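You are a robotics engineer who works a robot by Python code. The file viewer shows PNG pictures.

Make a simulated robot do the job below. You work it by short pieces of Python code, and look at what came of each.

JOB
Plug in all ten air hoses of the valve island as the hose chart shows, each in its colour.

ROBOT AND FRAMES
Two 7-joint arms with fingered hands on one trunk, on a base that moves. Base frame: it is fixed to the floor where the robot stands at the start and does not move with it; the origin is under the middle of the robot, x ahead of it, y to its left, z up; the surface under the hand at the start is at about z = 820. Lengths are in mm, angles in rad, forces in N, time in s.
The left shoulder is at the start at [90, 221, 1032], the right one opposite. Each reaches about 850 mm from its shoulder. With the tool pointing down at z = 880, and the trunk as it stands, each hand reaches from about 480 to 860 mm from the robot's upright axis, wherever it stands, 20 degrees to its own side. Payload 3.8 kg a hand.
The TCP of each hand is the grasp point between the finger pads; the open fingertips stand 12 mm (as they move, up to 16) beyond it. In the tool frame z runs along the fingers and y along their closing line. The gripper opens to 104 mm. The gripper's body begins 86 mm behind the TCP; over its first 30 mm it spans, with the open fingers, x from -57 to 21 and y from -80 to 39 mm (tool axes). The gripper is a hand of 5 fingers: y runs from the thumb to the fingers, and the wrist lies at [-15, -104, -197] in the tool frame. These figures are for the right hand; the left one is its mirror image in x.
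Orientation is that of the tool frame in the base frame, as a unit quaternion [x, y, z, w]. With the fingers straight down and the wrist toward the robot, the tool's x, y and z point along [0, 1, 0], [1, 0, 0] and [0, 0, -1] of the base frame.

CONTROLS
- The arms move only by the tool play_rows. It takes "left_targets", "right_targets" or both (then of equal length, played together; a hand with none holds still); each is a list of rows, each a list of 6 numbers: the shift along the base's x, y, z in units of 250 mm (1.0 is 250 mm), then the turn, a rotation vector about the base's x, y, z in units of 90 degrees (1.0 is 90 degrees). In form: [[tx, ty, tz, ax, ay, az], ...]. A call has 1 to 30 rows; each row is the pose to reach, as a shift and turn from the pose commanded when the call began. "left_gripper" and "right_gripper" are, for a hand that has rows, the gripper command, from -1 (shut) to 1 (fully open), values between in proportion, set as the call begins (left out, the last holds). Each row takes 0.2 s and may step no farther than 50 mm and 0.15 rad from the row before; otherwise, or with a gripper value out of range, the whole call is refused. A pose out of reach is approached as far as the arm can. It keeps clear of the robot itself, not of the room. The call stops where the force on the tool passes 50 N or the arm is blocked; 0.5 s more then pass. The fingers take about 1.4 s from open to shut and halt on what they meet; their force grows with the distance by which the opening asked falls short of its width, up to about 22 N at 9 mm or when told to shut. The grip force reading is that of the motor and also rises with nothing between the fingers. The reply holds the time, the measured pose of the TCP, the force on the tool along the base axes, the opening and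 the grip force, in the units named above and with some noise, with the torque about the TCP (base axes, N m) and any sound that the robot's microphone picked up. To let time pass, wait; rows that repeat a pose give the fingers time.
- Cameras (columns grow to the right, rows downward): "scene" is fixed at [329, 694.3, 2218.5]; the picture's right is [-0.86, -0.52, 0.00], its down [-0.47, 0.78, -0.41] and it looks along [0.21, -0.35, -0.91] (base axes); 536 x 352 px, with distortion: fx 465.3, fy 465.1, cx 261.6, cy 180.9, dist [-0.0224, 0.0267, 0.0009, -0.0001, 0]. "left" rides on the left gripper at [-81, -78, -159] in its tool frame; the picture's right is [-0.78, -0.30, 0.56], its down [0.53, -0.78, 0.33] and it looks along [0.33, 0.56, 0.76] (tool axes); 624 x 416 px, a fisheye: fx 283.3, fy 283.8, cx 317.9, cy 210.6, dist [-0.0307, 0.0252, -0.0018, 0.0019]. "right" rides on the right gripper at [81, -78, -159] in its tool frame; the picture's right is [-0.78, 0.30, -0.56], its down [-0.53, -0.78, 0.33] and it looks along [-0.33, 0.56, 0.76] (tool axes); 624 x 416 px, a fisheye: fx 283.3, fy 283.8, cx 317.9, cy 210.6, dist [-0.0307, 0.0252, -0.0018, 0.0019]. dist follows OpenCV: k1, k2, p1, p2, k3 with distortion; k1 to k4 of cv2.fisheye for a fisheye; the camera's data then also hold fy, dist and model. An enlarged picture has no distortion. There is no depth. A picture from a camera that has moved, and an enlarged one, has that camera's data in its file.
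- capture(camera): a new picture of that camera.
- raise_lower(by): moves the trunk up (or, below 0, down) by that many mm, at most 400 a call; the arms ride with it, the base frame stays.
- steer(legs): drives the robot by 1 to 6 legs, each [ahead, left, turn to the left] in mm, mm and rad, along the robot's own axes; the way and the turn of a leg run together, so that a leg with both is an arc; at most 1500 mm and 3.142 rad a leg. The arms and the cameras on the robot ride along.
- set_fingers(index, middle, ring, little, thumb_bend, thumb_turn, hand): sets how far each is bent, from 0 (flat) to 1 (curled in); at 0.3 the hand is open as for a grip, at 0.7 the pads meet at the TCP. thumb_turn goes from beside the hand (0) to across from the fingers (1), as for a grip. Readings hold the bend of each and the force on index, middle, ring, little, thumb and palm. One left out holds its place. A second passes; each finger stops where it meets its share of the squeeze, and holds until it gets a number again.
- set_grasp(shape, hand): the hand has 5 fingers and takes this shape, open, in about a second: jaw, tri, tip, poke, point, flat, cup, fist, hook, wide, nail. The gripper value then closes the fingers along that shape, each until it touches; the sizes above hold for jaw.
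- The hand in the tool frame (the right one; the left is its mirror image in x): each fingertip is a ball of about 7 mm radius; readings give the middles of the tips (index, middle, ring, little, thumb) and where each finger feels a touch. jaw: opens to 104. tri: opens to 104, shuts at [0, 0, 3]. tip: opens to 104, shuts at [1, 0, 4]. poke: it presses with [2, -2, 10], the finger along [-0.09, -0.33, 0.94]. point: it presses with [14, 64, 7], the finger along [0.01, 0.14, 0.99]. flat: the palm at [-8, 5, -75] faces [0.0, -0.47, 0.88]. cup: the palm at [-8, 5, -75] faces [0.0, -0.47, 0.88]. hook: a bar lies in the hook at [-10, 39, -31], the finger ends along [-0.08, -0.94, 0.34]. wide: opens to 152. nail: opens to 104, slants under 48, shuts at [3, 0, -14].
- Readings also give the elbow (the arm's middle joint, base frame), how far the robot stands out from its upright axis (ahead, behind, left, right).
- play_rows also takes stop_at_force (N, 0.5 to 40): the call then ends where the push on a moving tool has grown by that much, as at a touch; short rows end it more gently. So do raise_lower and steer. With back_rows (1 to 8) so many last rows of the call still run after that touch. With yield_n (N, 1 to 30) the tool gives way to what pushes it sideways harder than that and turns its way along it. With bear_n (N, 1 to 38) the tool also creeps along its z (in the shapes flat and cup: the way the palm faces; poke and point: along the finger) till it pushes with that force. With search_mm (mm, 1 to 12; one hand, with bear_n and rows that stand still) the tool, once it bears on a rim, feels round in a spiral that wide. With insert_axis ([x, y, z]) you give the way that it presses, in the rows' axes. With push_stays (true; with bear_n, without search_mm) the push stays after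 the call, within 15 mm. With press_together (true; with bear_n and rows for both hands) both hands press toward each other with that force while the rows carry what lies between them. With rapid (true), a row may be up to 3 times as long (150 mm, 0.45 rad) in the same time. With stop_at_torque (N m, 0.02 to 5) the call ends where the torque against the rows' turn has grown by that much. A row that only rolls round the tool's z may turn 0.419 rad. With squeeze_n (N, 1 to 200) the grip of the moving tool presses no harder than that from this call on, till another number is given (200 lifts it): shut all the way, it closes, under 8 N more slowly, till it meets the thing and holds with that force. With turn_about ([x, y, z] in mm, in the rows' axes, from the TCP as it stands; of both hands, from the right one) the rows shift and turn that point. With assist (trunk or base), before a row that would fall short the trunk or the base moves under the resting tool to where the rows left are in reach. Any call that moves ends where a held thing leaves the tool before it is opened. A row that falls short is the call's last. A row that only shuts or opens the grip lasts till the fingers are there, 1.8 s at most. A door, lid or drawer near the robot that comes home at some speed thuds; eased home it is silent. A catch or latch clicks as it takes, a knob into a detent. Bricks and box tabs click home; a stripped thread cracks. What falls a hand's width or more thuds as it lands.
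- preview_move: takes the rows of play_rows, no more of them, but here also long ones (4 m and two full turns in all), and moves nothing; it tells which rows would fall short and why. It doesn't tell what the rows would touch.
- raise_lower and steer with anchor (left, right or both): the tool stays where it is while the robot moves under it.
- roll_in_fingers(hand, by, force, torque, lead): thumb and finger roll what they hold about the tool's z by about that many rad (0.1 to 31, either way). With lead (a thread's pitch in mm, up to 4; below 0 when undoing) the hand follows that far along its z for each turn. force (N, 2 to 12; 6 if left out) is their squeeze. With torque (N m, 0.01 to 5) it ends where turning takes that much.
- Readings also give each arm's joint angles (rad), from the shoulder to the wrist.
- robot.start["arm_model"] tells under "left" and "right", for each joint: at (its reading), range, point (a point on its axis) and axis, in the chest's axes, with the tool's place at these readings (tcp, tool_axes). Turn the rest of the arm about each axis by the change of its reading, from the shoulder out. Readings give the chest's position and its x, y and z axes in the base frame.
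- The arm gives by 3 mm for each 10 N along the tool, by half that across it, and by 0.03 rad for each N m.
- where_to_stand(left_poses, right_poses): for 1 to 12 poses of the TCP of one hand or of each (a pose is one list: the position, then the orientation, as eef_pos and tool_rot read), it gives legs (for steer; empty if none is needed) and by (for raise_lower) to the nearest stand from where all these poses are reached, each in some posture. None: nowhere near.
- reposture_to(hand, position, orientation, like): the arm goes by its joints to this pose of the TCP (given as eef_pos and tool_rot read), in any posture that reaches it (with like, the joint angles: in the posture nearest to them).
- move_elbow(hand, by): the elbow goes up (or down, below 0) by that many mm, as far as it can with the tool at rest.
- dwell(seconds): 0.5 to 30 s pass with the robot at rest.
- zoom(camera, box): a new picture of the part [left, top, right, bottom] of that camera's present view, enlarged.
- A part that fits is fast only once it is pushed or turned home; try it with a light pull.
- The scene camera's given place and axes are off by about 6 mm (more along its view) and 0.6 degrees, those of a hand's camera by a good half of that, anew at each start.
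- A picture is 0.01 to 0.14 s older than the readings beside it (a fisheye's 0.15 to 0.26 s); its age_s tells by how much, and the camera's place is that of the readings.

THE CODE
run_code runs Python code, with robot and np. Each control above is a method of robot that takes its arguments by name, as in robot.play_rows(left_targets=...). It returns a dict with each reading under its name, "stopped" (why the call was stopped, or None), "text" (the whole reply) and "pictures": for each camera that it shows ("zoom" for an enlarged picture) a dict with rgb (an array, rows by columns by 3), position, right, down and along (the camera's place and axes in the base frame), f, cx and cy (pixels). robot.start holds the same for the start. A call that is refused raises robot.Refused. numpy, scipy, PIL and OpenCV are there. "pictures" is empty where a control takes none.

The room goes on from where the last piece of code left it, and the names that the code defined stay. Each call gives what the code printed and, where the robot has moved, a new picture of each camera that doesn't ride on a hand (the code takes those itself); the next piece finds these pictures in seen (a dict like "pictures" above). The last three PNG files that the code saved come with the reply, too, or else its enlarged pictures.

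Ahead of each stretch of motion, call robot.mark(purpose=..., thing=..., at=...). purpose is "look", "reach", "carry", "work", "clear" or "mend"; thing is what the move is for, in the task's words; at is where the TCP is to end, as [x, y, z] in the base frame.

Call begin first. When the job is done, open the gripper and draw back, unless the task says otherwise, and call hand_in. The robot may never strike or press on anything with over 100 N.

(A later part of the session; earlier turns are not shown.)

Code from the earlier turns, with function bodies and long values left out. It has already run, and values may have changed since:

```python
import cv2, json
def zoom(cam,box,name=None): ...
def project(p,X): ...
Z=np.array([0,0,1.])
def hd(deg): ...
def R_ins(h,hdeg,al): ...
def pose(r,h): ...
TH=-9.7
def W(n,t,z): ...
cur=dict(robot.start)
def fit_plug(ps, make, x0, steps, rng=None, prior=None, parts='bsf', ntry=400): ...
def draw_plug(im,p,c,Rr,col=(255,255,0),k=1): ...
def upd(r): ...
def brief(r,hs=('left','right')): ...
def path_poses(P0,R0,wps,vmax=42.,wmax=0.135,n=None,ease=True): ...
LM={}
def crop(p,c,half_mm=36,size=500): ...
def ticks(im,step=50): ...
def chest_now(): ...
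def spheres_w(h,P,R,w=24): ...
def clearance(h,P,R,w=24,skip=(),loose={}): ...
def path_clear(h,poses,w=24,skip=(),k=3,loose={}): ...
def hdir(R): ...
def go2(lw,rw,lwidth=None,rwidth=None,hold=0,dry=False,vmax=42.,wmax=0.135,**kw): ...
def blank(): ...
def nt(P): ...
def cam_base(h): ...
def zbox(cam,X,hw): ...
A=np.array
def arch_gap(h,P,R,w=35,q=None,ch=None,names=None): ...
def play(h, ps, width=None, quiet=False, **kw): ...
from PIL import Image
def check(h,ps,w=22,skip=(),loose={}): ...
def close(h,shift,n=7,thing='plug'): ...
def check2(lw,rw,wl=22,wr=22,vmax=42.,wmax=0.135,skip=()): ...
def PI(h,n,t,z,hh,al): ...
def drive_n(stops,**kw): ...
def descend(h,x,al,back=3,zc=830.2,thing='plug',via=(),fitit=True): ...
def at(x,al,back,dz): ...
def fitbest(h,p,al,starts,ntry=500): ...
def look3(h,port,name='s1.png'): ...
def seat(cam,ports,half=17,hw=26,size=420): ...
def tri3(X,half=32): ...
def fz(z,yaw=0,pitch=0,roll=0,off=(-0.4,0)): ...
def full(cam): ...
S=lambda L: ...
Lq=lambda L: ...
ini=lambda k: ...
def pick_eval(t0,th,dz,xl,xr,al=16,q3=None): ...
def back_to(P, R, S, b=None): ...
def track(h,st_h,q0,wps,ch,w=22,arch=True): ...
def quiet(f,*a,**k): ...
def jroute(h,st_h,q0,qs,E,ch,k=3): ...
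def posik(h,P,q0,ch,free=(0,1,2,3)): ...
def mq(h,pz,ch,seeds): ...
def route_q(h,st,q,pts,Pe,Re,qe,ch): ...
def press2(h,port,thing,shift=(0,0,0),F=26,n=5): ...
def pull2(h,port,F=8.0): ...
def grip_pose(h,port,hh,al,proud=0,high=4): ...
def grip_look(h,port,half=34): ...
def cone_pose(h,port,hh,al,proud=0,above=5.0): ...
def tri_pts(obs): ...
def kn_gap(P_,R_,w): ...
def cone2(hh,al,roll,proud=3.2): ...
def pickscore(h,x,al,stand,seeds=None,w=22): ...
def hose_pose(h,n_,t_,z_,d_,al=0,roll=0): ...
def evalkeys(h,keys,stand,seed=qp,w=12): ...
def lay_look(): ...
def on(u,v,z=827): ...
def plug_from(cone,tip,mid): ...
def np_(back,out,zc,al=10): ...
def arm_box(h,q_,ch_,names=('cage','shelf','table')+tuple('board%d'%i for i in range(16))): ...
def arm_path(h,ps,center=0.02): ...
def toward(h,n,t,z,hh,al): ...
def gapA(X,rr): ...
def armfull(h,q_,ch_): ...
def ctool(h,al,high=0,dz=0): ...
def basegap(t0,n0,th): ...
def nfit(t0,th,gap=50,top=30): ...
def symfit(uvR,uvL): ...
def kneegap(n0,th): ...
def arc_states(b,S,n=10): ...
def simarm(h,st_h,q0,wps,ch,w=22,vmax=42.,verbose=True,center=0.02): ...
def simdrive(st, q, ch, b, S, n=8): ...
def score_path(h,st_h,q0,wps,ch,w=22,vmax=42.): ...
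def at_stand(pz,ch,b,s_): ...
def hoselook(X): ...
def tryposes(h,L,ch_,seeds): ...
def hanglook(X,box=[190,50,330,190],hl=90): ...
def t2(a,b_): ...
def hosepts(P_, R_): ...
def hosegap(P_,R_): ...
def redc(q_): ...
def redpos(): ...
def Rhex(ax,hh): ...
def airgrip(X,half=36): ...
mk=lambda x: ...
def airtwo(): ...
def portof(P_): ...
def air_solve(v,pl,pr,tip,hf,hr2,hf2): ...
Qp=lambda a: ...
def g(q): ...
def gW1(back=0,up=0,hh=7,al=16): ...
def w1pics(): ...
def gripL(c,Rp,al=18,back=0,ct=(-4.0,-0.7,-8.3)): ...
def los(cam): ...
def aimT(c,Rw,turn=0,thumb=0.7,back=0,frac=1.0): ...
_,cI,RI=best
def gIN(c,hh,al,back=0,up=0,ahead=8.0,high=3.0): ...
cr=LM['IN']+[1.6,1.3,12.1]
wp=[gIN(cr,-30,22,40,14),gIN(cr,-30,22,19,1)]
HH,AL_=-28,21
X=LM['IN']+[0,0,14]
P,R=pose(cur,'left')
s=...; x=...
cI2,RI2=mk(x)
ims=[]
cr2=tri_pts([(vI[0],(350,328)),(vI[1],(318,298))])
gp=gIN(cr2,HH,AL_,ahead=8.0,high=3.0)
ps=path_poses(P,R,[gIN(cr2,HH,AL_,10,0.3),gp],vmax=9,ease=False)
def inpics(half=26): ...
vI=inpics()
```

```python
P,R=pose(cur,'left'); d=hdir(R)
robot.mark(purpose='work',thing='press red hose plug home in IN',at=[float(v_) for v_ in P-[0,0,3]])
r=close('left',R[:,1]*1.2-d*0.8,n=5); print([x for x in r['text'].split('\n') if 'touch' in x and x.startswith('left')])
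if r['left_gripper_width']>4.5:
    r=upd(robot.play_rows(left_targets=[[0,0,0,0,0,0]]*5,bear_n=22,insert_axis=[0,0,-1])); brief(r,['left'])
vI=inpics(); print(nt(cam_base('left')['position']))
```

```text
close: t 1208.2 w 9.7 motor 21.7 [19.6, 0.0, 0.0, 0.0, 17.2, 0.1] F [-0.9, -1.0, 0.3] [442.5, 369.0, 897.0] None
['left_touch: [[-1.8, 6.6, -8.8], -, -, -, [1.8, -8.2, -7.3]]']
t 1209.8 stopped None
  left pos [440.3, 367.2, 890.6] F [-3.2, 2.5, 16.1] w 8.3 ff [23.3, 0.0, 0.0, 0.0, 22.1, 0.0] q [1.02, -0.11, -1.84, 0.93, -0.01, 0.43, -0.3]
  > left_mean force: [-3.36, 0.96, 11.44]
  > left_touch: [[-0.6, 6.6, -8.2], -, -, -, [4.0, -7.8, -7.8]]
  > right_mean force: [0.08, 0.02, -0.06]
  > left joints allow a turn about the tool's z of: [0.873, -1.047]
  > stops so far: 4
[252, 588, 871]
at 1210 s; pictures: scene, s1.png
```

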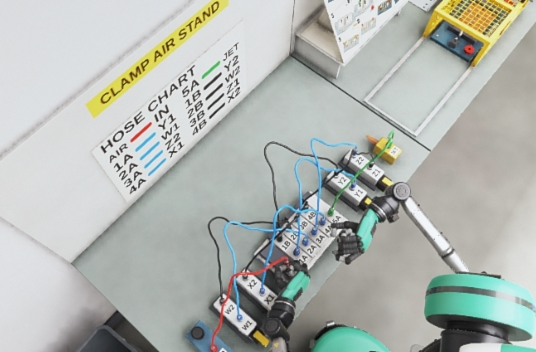

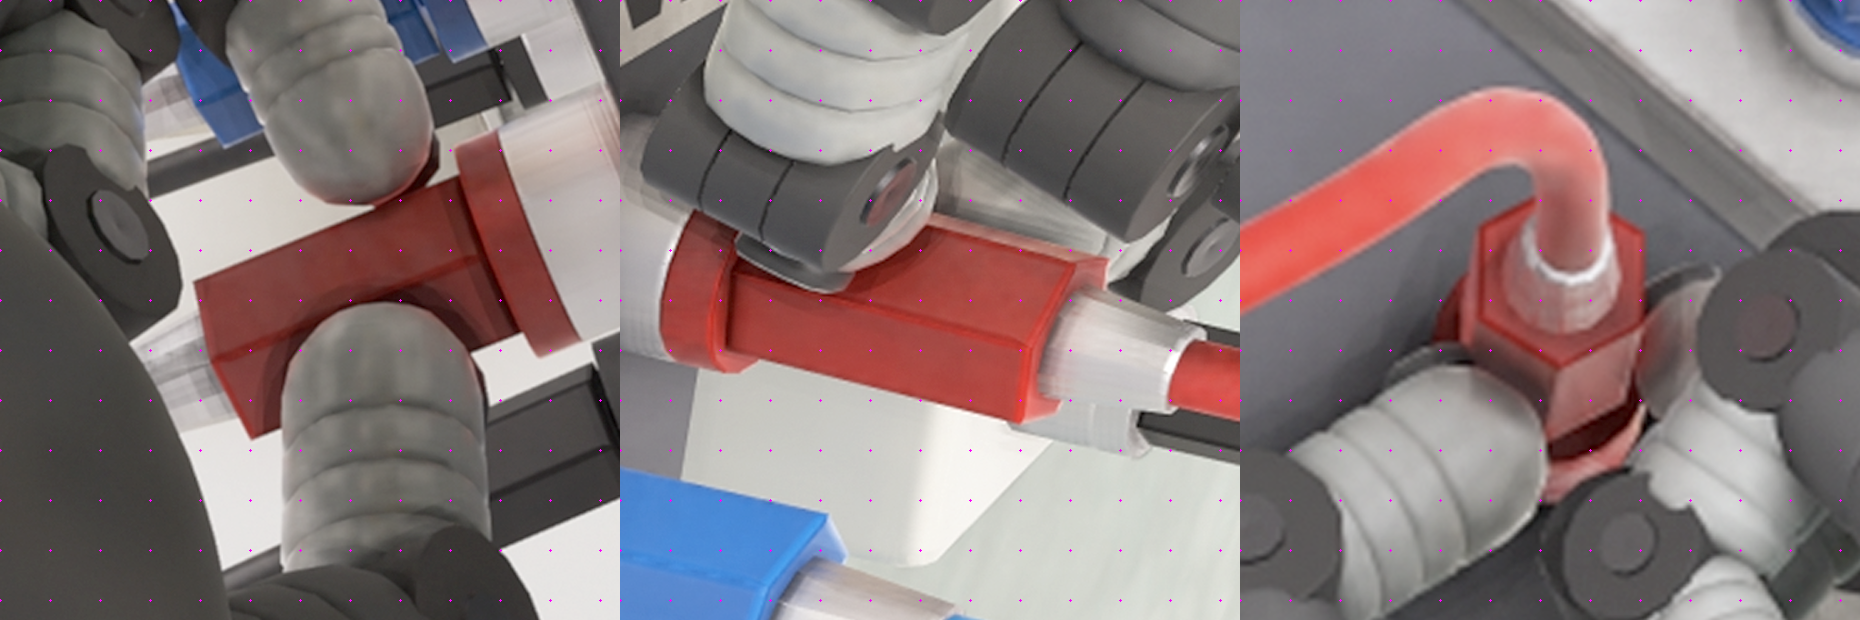

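```python
r=pull2('left','IN',F=4.8); vI=inpics(); print(nt(cam_base('left')['position']))
```

```text
t 1211.3 stopped None
  left pos [441.4, 367.5, 893.2] F [-4.9, -0.9, -0.1] w 7.4 ff [21.5, 0.1, 0.1, 0.0, 15.9, 0.0] q [1.02, -0.09, -1.82, 0.97, -0.08, 0.4, -0.24]
  > left_mean force: [-3.93, -1.22, -0.3]
  > left_touch: [[-4.1, 6.0, -7.7], -, -, -, [-0.1, -9.0, -6.7]]
  > right_mean force: [0.22, 0.0, -0.36]
  > left joints allow a turn about the tool's z of: [0.873, -1.222]
  > stops so far: 4
[253, 589, 875]
at 1211 s; pictures: scene, s1.png
```

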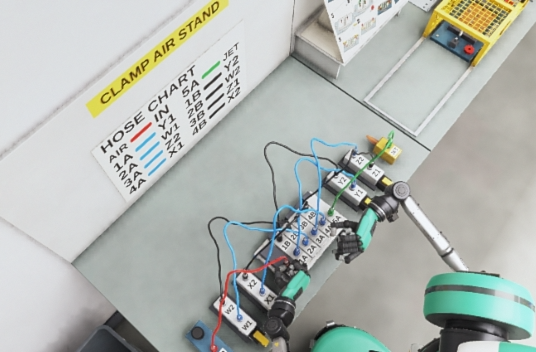

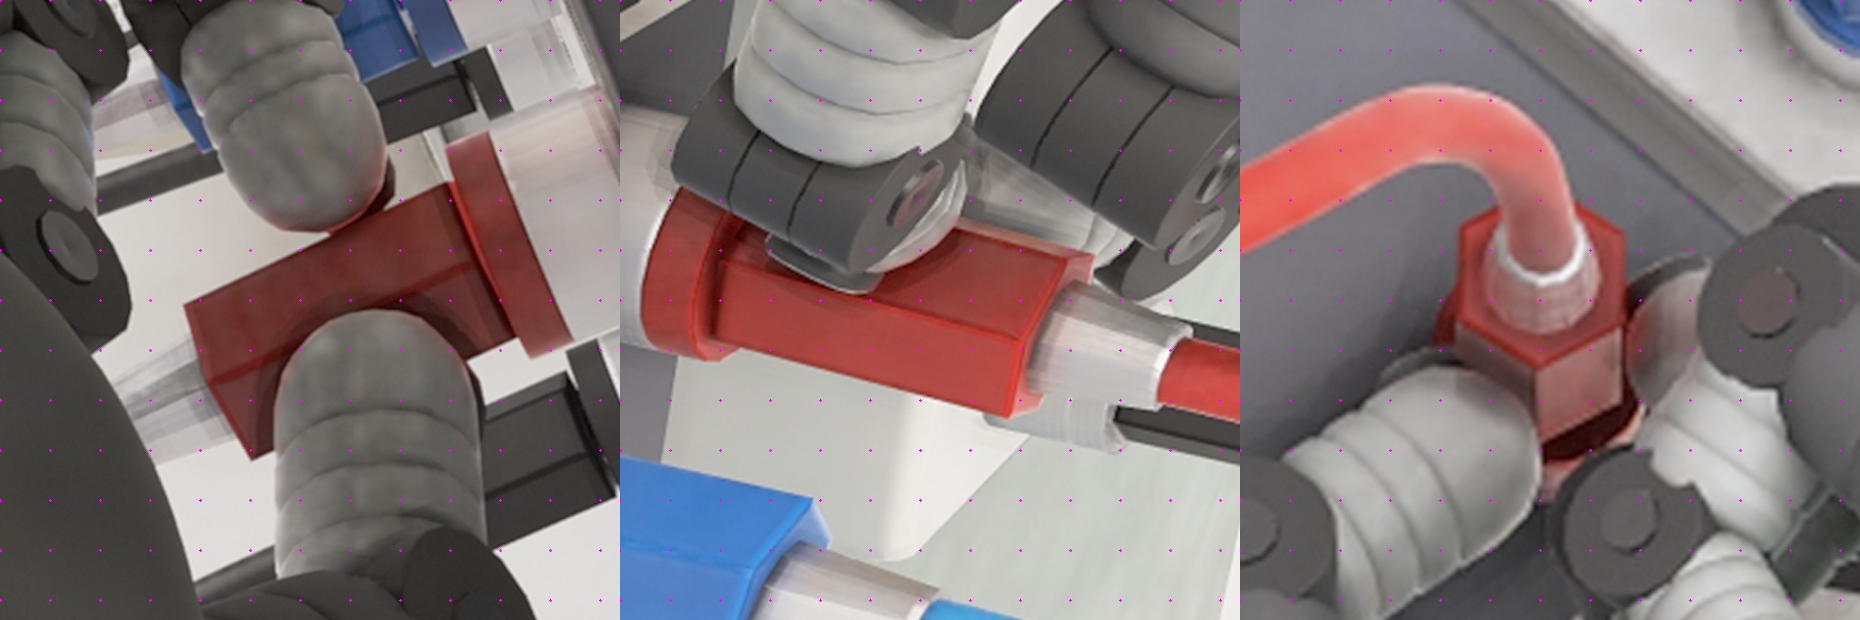

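```python
h='left'; P,R=pose(cur,h); d=hdir(R); P1=P-d*1.5
ps=[(P1,R)]*3+path_poses(P1,R,[(P1-d*14+[0,0,1],R),(P1-d*30+[0,0,12],R)],vmax=12,ease=False)
print(path_clear(h,ps,w=24,skip=('IN',)))
robot.mark(purpose='clear',thing='red hose plug in IN',at=[float(v_) for v_ in ps[-1][0]])
r=play(h,ps+[ps[-1]],width=24)
print(nt(cam_base('left')['position']))
Image.fromarray(np.vstack([seat('left',['IN','1A','2A','3A'],size=460),seat('left',['1B','2B','3B','4B'],size=460,hw=18),seat('left',['4A','5A','Y2','X2'],size=460,hw=18)])).save('s1.png')
```

```text
[(14.8, 'Warm', 'cam', 0), (15.5, 'isl', 'thumb', 0), (17.9, 'PX1', 'thumb', 0)]
t 1213.2 stopped None
  left pos [417.4, 387.9, 907.6] F [0.4, 0.2, 0.3] w 24.0 ff [0.0, 0.0, 0.0, 0.1, 0.0, 0.1] q [1.04, 0.06, -1.8, 1.21, -0.15, 0.31, -0.2]
  > left joints allow a turn about the tool's z of: [0.873, -1.92]
  > stops so far: 4
[226, 605, 889]
at 1213 s; pictures: scene, s1.png
```

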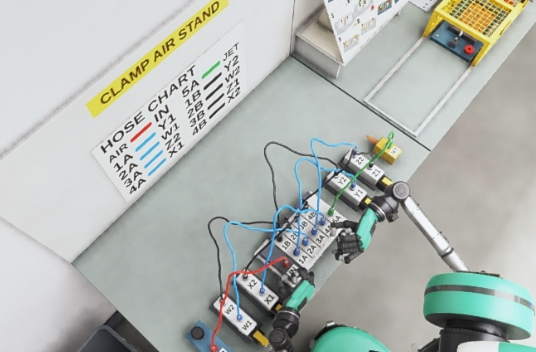

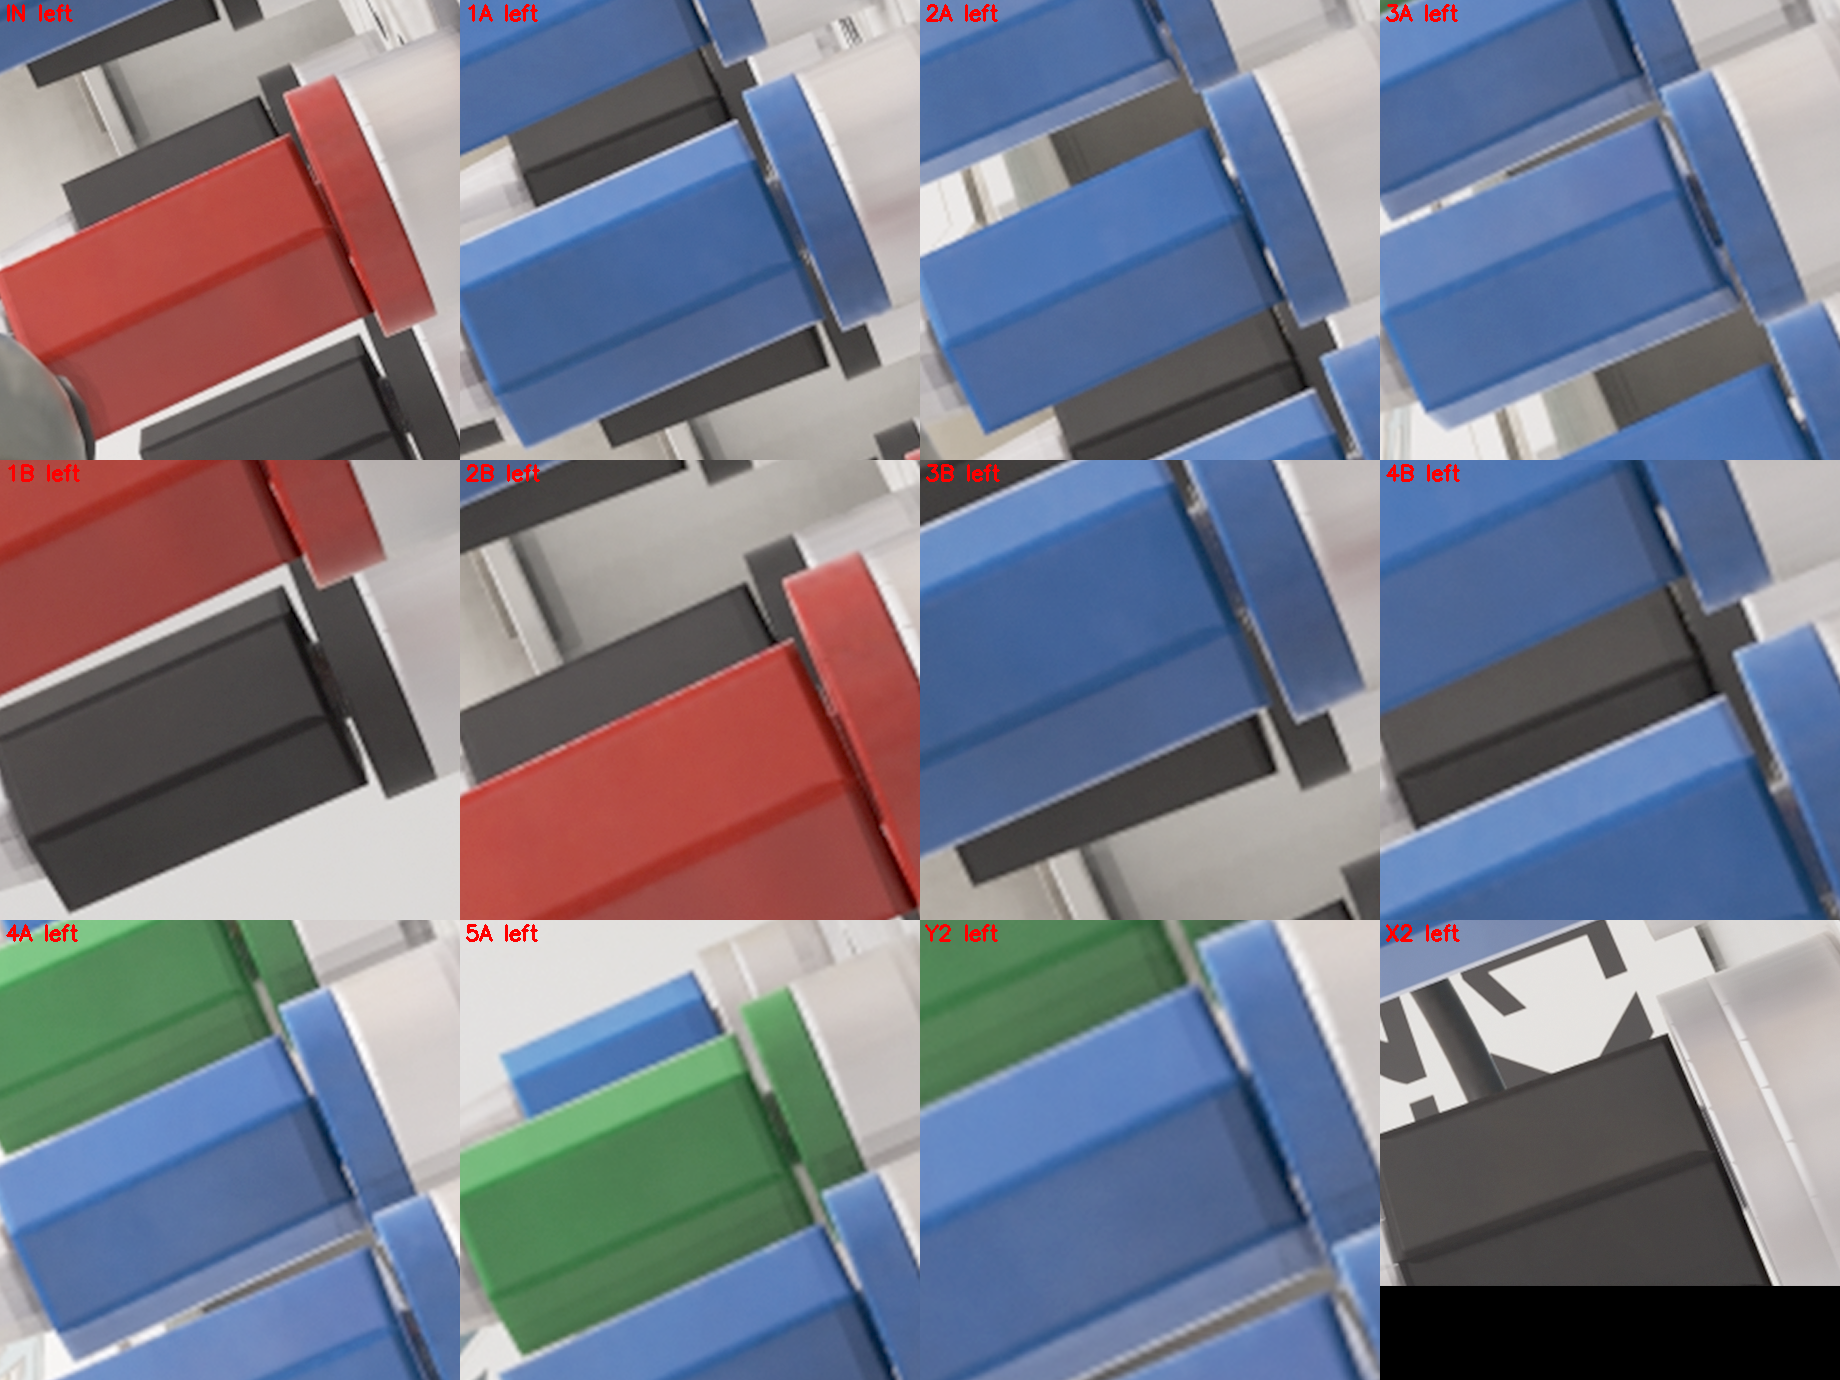

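```python
def gapview(cam,ports,half=9,size=460):
    ims=[]; b=cam_base(cam)
    for p_ in ports:
        X=LM[p_]+[0,0,-0.5]; dist=np.linalg.norm(X-b['position']); hw=max(8,283*14/dist)
        q=crop(zbox(cam,X,hw),X,half,size); im=(255*(q['rgb']/255.)**0.55).astype(np.uint8).copy()
        u=project(q,np.array([X,X+[0,0,1]])); dz=u[1]-u[0]; ang=np.degrees(np.arctan2(dz[1],dz[0]))+90
        im=cv2.warpAffine(im,cv2.getRotationMatrix2D((size/2,size/2),ang,1),(size,size),flags=cv2.INTER_CUBIC); k=np.linalg.norm(dz)
        for j in range(-6,7): cv2.line(im,(size//2-6,int(size/2+j*k)),(size//2+6,int(size/2+j*k)),(255,255,0),1)
        cv2.putText(im,p_+' '+cam,(5,20),0,0.7,(255,0,0),2); ims.append(im)
    return np.hstack(ims)
Image.fromarray(np.vstack([gapview('left',['IN','1A','2A','3A']),gapview('left',['4A','5A','1B','X1'])])).save('s1.png')
ims=[]
for p_ in ('1A','3A','5A'):
    X=LM[p_]+[0,0,24]; q=crop(zbox('scene',X,12),X,18,600); im=(255*(q['rgb']/255.)**0.7).astype(np.uint8).copy()
    for hh_ in (0,):
        u=project(q,np.array([X,X+14*hd(TH+hh_)])); cv2.line(im,tuple(u[0].astype(int)),tuple(u[1].astype(int)),(255,255,0),1)
    ims.append(ticks(im))
Image.fromarray(np.hstack(ims)).save('s0.png')
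```

```text
at 1213 s; pictures: s1.png, s0.png
```

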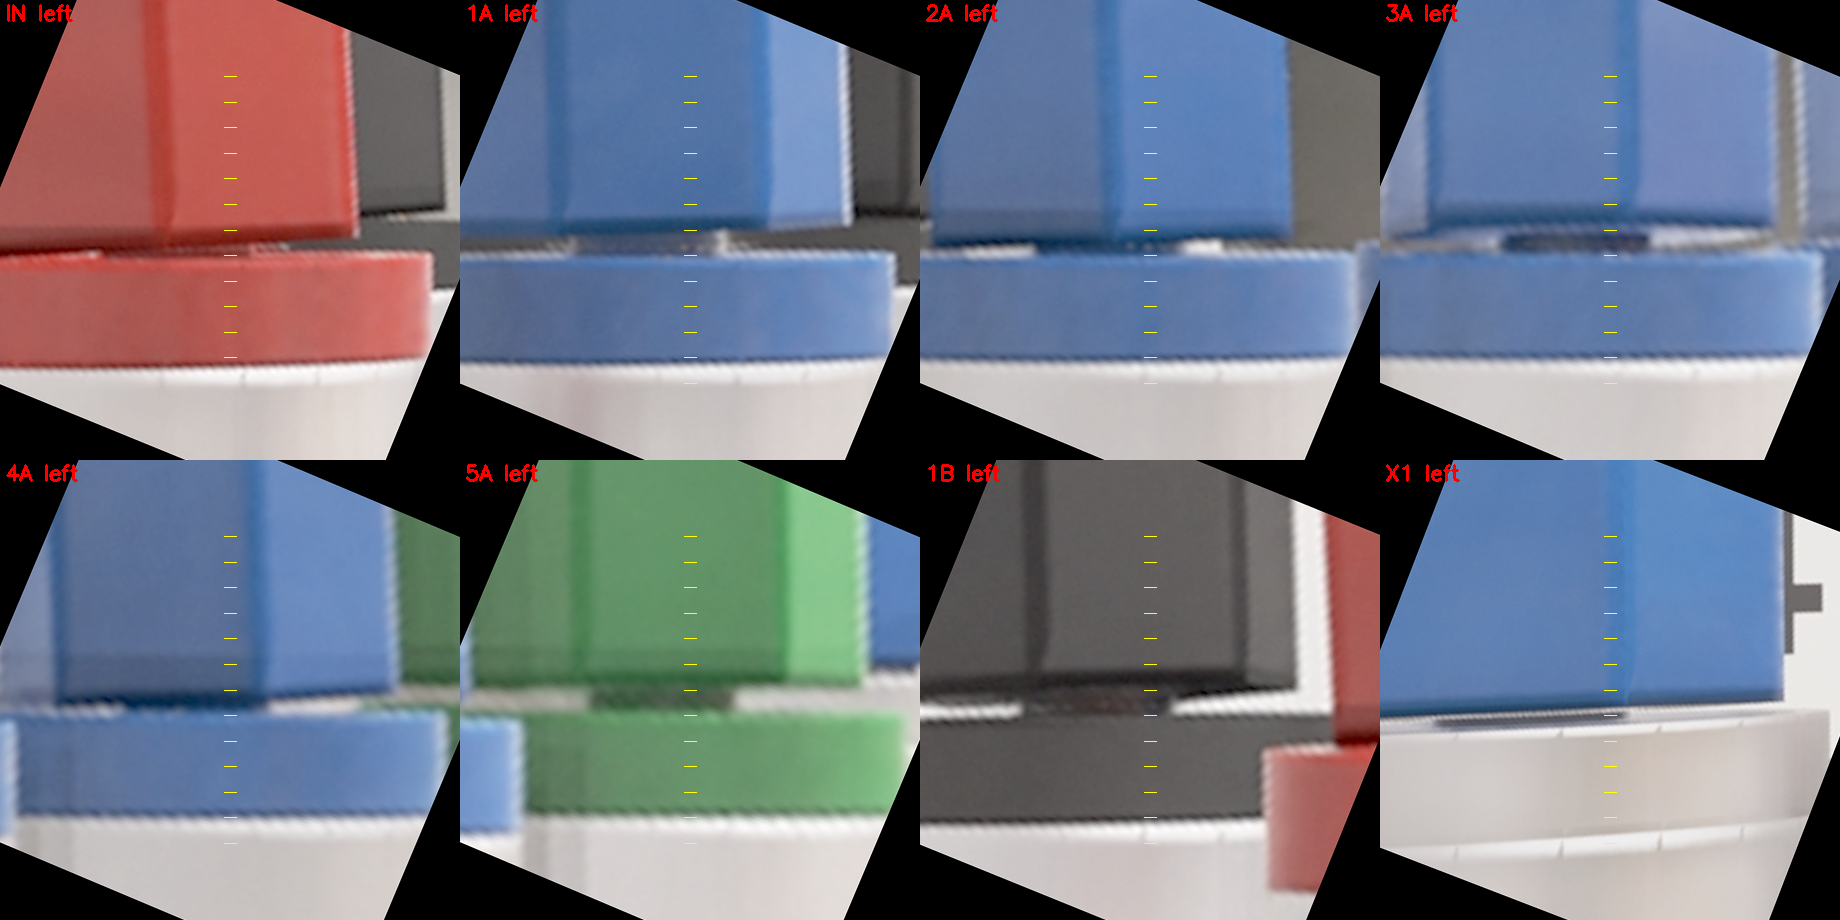

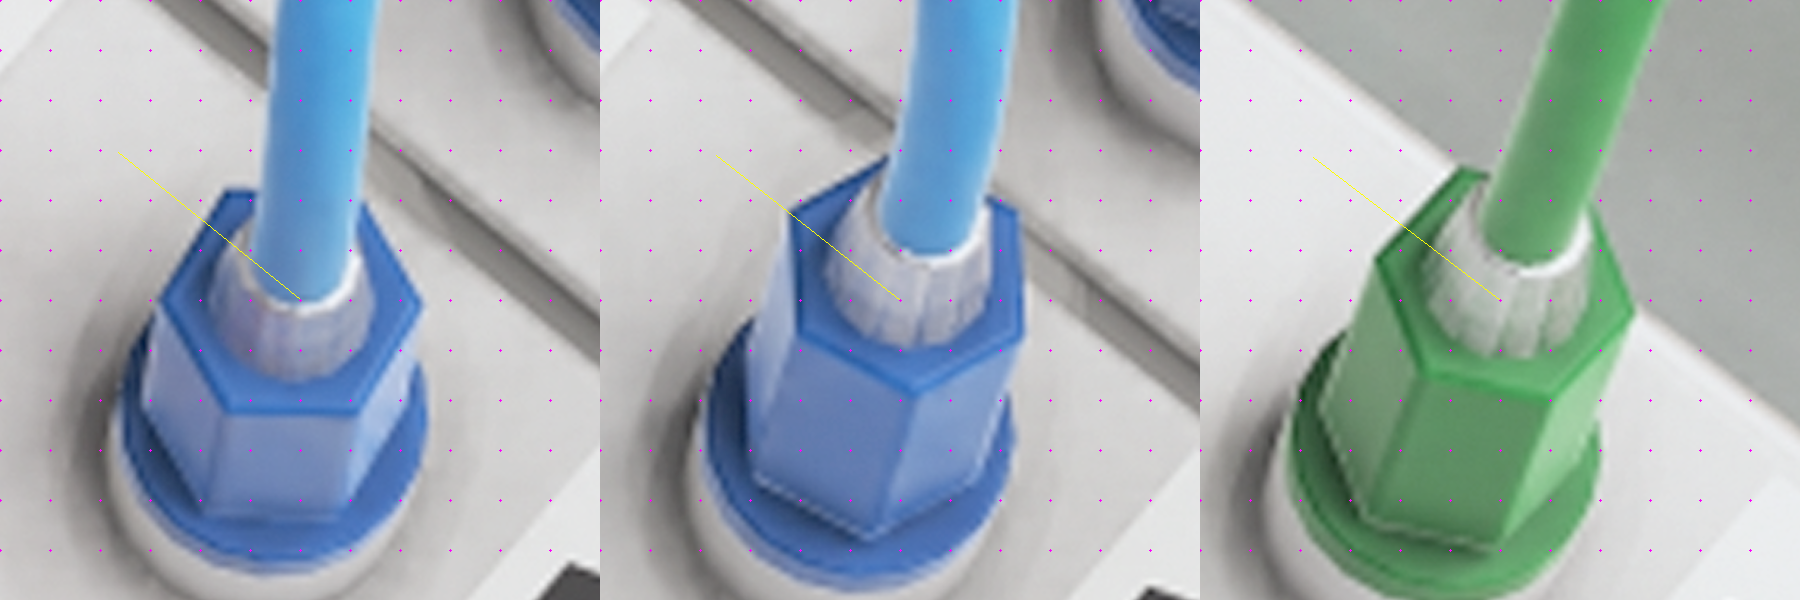

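```python
Image.fromarray(np.vstack([gapview('left',['JET','Z1','Z2','Y1'],half=14),gapview('right',['AIR','W1','W2','3B'],half=14)])).save('s1.png')
qs_=zoom('scene',[150,120,430,352]); Image.fromarray(cv2.resize(qs_['rgb'],None,fx=1400/qs_['rgb'].shape[1],fy=1400/qs_['rgb'].shape[1],interpolation=cv2.INTER_CUBIC)).save('s0.png')
```

```text
at 1213 s; pictures: s1.png, s0.png
```

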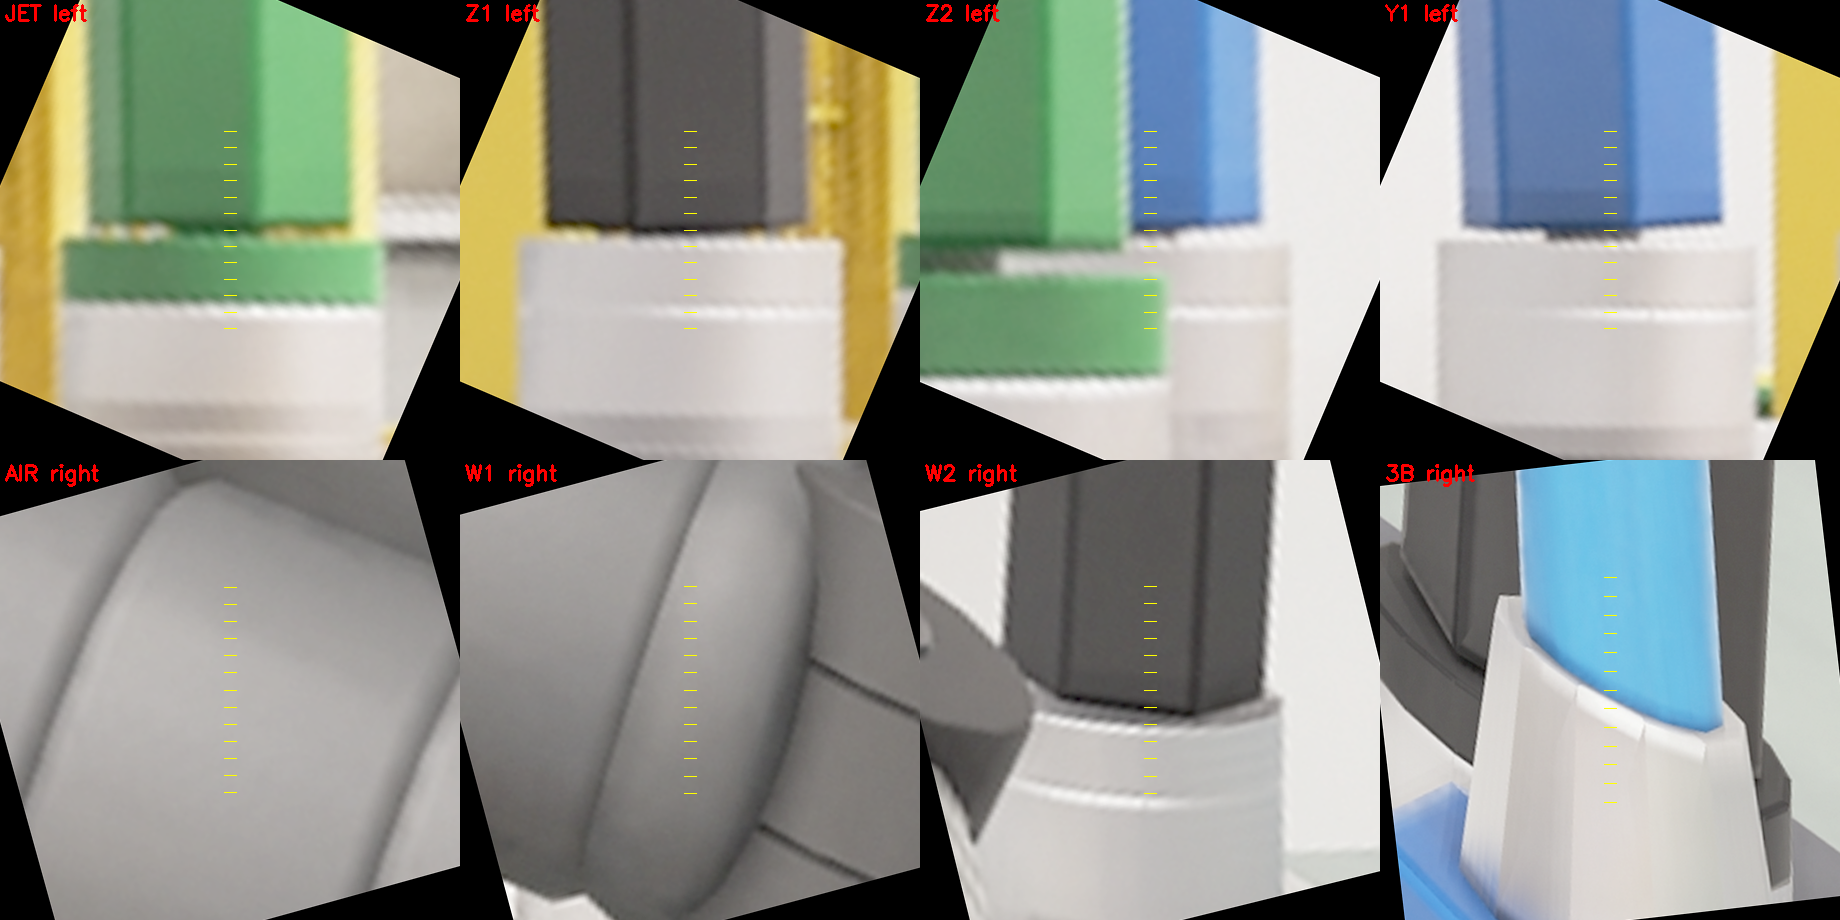

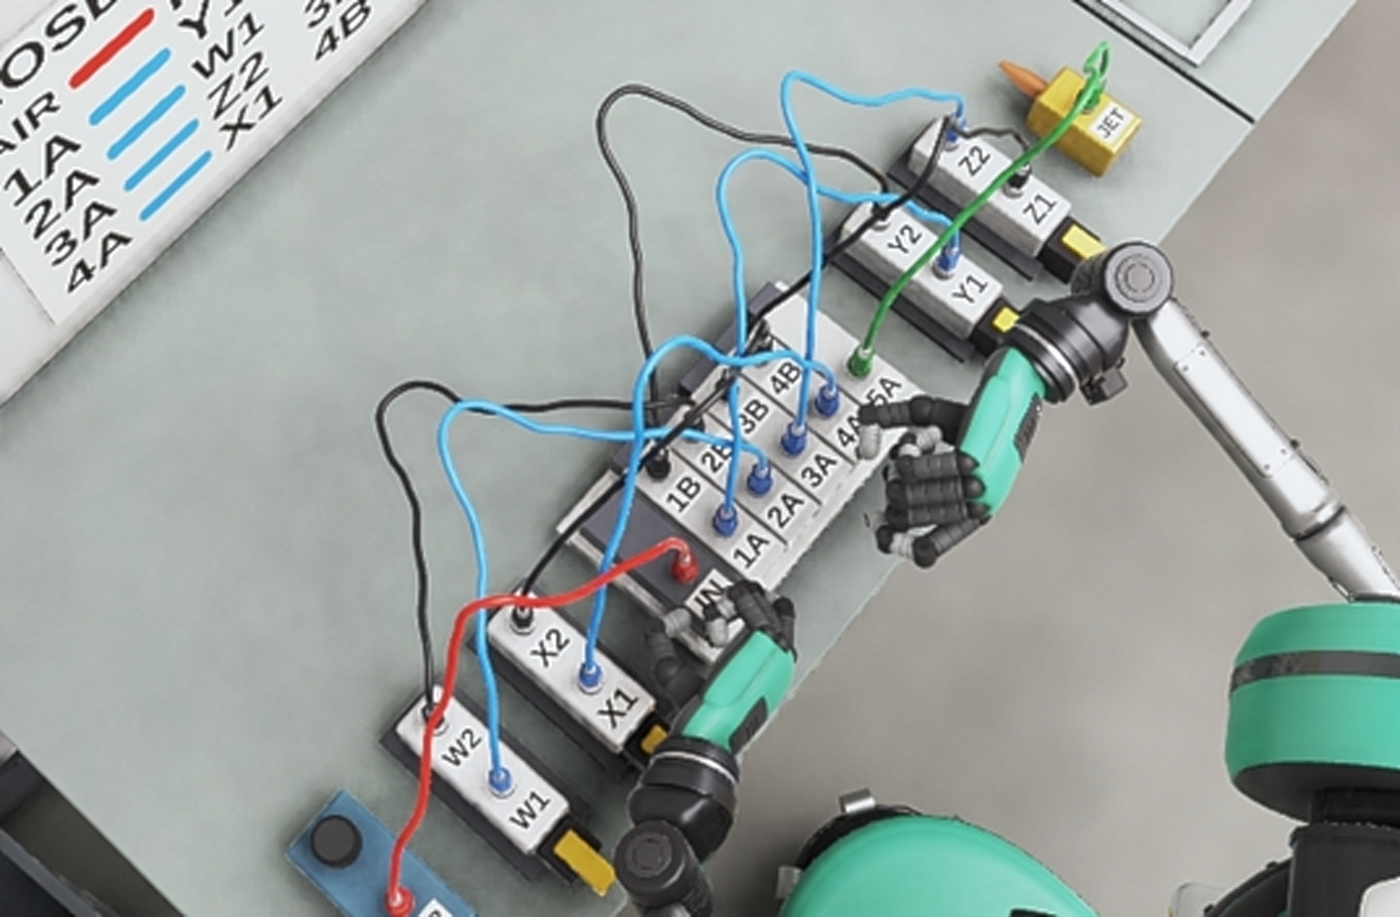

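```python
ch=chest_now(); P,R=pose(cur,'left'); PR,RR=pose(cur,'right')
for fin in (PI('left',215,620,925,8,16),PI('left',230,640,925,8,16)):
    lw=[(P-hdir(R)*45+[0,0,22],R),fin]
    print('cam',nt(fin[0]+fin[1]@A([-81,-78,-159])),clearance('left',*fin,104)[:3]); simarm('left',(P,R),cur['left_joint angles'],lw,ch,w=60)
for dn,dt,dz in ((-90,-20,50),(-70,-40,90),(-100,-60,80)):
    rw=[(PR+W(dn,dt,dz),RR)]; simarm('right',(PR,RR),cur['right_joint angles'],rw,ch,w=104); print('  end gap',gapA(*spheres_w('right',*rw[-1],104)[:2]))
lw=[(P-hdir(R)*45+[0,0,22],R),PI('left',215,620,925,8,16)]; rw=[(PR+W(-80,-40,90),RR)]
print(check2(lw,rw,wl=50,wr=104,vmax=30))
blank()
```

```text
cam [31, 673, 891] [(73.0, 'Xarm', 'idx'), (85.2, 'Warm', 'thumb'), (96.5, 'Xblk', 'idx')]
left 8 rows; arm (119, 'B2', 19) hand (30, 'B1', 12) margin 0.46 jump 0.21 box (141, 'table') (28.1, 'PX1', 'thumb') 
    q [ 0.17  0.68 -1.17  2.05 -0.64 -0.23 -0.33] elbow [-231, 905, 1056]
cam [46, 693, 891] [(65.9, 'Xarm', 'idx'), (75.8, 'Warm', 'idx'), (87.5, 'Xblk', 'idx')]
left 8 rows; arm (120, 'B2', 19) hand (30, 'B1', 12) margin 0.49 jump 0.20 box (141, 'table') (28.8, 'PX1', 'thumb') 
    q [ 0.22  0.7  -1.15  2.02 -0.58 -0.19 -0.33] elbow [-224, 914, 1061]
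right 3 rows; arm (90, 'G', 19) hand (87, 'B1', 12) margin 0.20 jump 0.12 box (250, 'table') (110.6, 'h4A', 'thumb') 
    q [-0.74  0.07  1.06  2.32  2.14 -1.69 -2.55] elbow [-155, 217, 1075]
  end gap (141, 'G', 51)
right 5 rows; arm (67, 'G', 19) hand (62, 'B1', 12) margin 0.23 jump 0.09 box (241, 'table') (93.8, 'h4A', 'thumb') 
    q [-0.68  0.19  1.15  2.29  2.23 -1.68 -2.42] elbow [-125, 190, 1073]
  end gap (121, 'K4', 12)
right 5 rows; arm (71, 'G', 19) hand (65, 'B1', 12) margin 0.24 jump 0.11 box (240, 'table') (93.9, 'h4A', 'thumb') 
    q [-0.75  0.11  1.21  2.28  2.28 -1.76 -2.49] elbow [-152, 200, 1083]
  end gap (143, 'K4', 12)
9 rows; hands (84, 'palm', 'idx', 0)
  left margin 0.46 fixed [(31.1, 'PX1', 'thumb', 0), (39.4, 'hX1', 'thumb', 0)] arches [(34, 'B1', 'thumb', [369, 544, 925], 0), (67, 'B3', 'idx', [368, 392, 918], 0), (88, 'K2', 'thumb', [434, 544, 925], 0)]
  right margin 0.20 fixed [(85.9, 'h4A', 'thumb', 0), (86.1, 'h3A', 'thumb', 0)] arches [(53, 'B1', 'thumb', [390, 297, 1000], 0), (64, 'G', 'flange', [340, 109, 1103], 0), (78, 'K4', 'thumb', [417, 258, 1030], 0)]
9 rows: ['every row is in reach']
True
at 1213 s; pictures: scene, b.png
```

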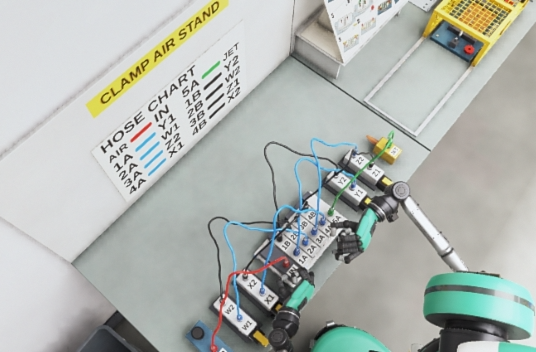

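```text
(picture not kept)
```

```python
lw=[(P-hdir(R)*50+W(-8,-4,22),R),PI('left',222,635,925,8,16)]; rw=[(PR+W(-95,-40,75),RR)]
psl=path_poses(P,R,lw,vmax=30); print([clearance('left',*p_,min(104,24+16*(i+2)))[0] for i,p_ in enumerate(psl)])
if check2(lw,rw,wl=50,wr=104,vmax=30):
    robot.mark(purpose='clear',thing='valve island and its hoses',at=[float(v_) for v_ in lw[-1][0]])
    r=go2(lw,rw,lwidth=104,rwidth=104,vmax=30,hold=1)
    print(nt(cam_base('left')['position']))
    Image.fromarray(np.vstack([gapview('left',['AIR','W1','W2','X2'],half=13),gapview('left',['IN','Y2','3B','2B'],half=13)])).save('s1.png')
```

```text
[(29.9, 'PX1', 'thumb'), (41.2, 'PX1', 'thumb'), (56.8, 'X', 'thumb'), (56.8, 'Xarm', 'thumb'), (62.0, 'Xarm', 'thumb'), (63.0, 'Warm', 'thumb'), (66.9, 'Warm', 'thumb'), (68.1, 'Xarm', 'idx'), (69.4, 'Xarm', 'idx'), (69.6, 'Xarm', 'idx')]
10 rows; hands (82, 'palm', 'idx', 0)
  left margin 0.48 fixed [(32.7, 'PX1', 'thumb', 0), (38.9, 'isl', 'idx', 0)] arches [(36, 'B1', 'thumb', [369, 544, 918], 0), (66, 'B3', 'idx', [368, 392, 918], 0), (90, 'K2', 'thumb', [434, 544, 925], 0)]
  right margin 0.20 fixed [(84.5, 'h3A', 'thumb', 0), (84.5, 'h4A', 'thumb', 0)] arches [(53, 'B1', 'thumb', [390, 297, 1000], 0), (65, 'G', 'flange', [340, 109, 1103], 0), (77, 'B4', 'thumb', [386, 274, 959], 0)]
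10 rows: ['every row is in reach']
t 1215.7 stopped None
  left pos [325.7, 588.6, 924.0] F [0.0, 1.8, 0.7] w 99.6 ff [0.0, 0.0, 0.0, 0.0, 0.1, 0.1] q [0.22, 0.71, -1.18, 2.04, -0.64, -0.21, -0.27]
  right pos [256.5, 279.7, 1105.4] F [0.4, -0.2, -0.2] w 94.5 ff [0.0, 0.0, 0.0, 0.0, 0.0, 0.1] q [-0.8, 0.12, 1.15, 2.32, 2.26, -1.68, -2.52]
  > left joints allow a turn about the tool's z of: [2.967, -0.873]
  > right joints allow a turn about the tool's z of: [1.571, -0.698]
  > stops so far: 4
[38, 688, 891]
at 1221 s; pictures: scene, s1.png
```

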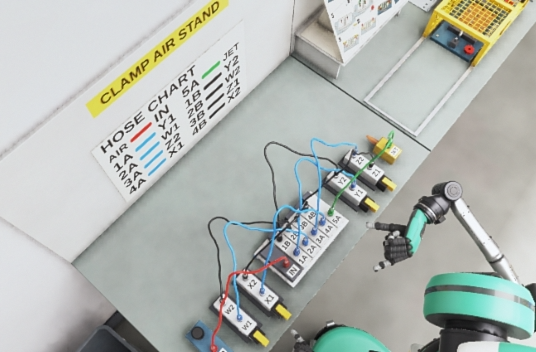

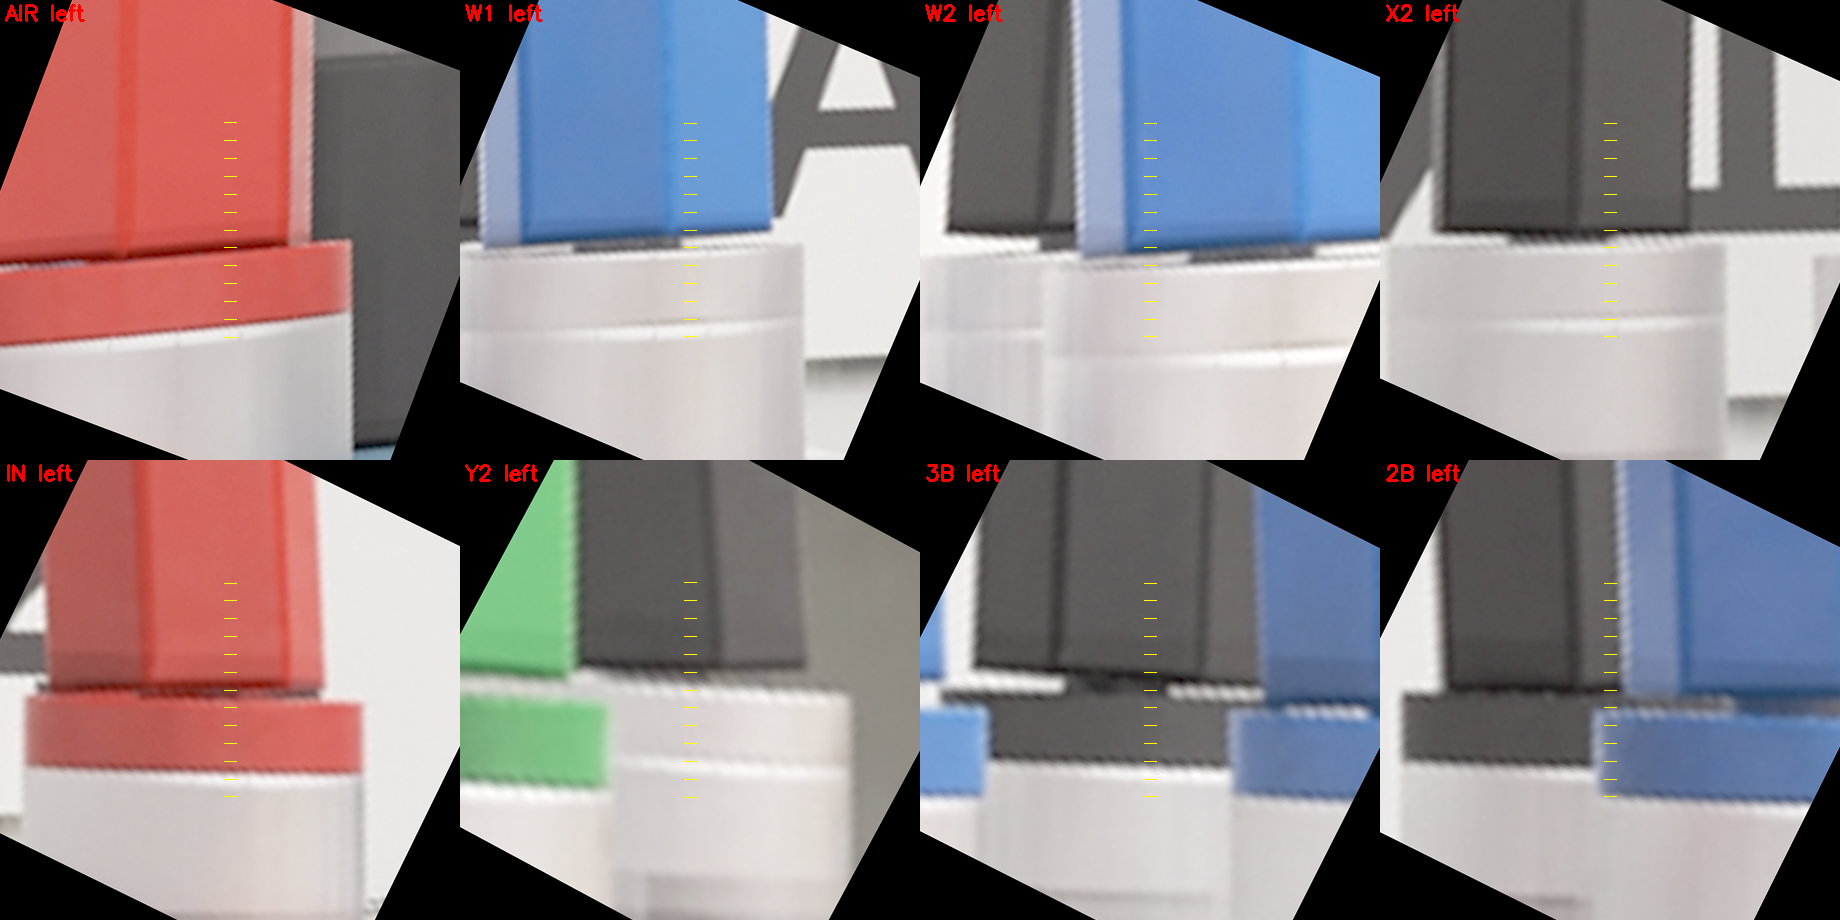

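```python
a=zoom('scene',[80,40,260,210]); Image.fromarray(cv2.resize(a['rgb'],(900,int(900*a['rgb'].shape[0]/a['rgb'].shape[1])),interpolation=cv2.INTER_CUBIC)).save('s0.png')
b=zoom('scene',[170,125,410,352]); Image.fromarray(cv2.resize(b['rgb'],(1300,int(1300*b['rgb'].shape[0]/b['rgb'].shape[1])),interpolation=cv2.INTER_CUBIC)).save('s1.png')
c_=zoom('scene',[265,185,335,255]); e_=zbox('right',W(430,330,980),120)
Image.fromarray(np.hstack([cv2.resize(c_['rgb'],(900,900),interpolation=cv2.INTER_CUBIC),cv2.resize((255*(e_['rgb']/255.)**0.8).astype(np.uint8),(900,900),interpolation=cv2.INTER_CUBIC)])).save('s2.png')
```

```text
at 1226 s; pictures: s0.png, s1.png, s2.png
```

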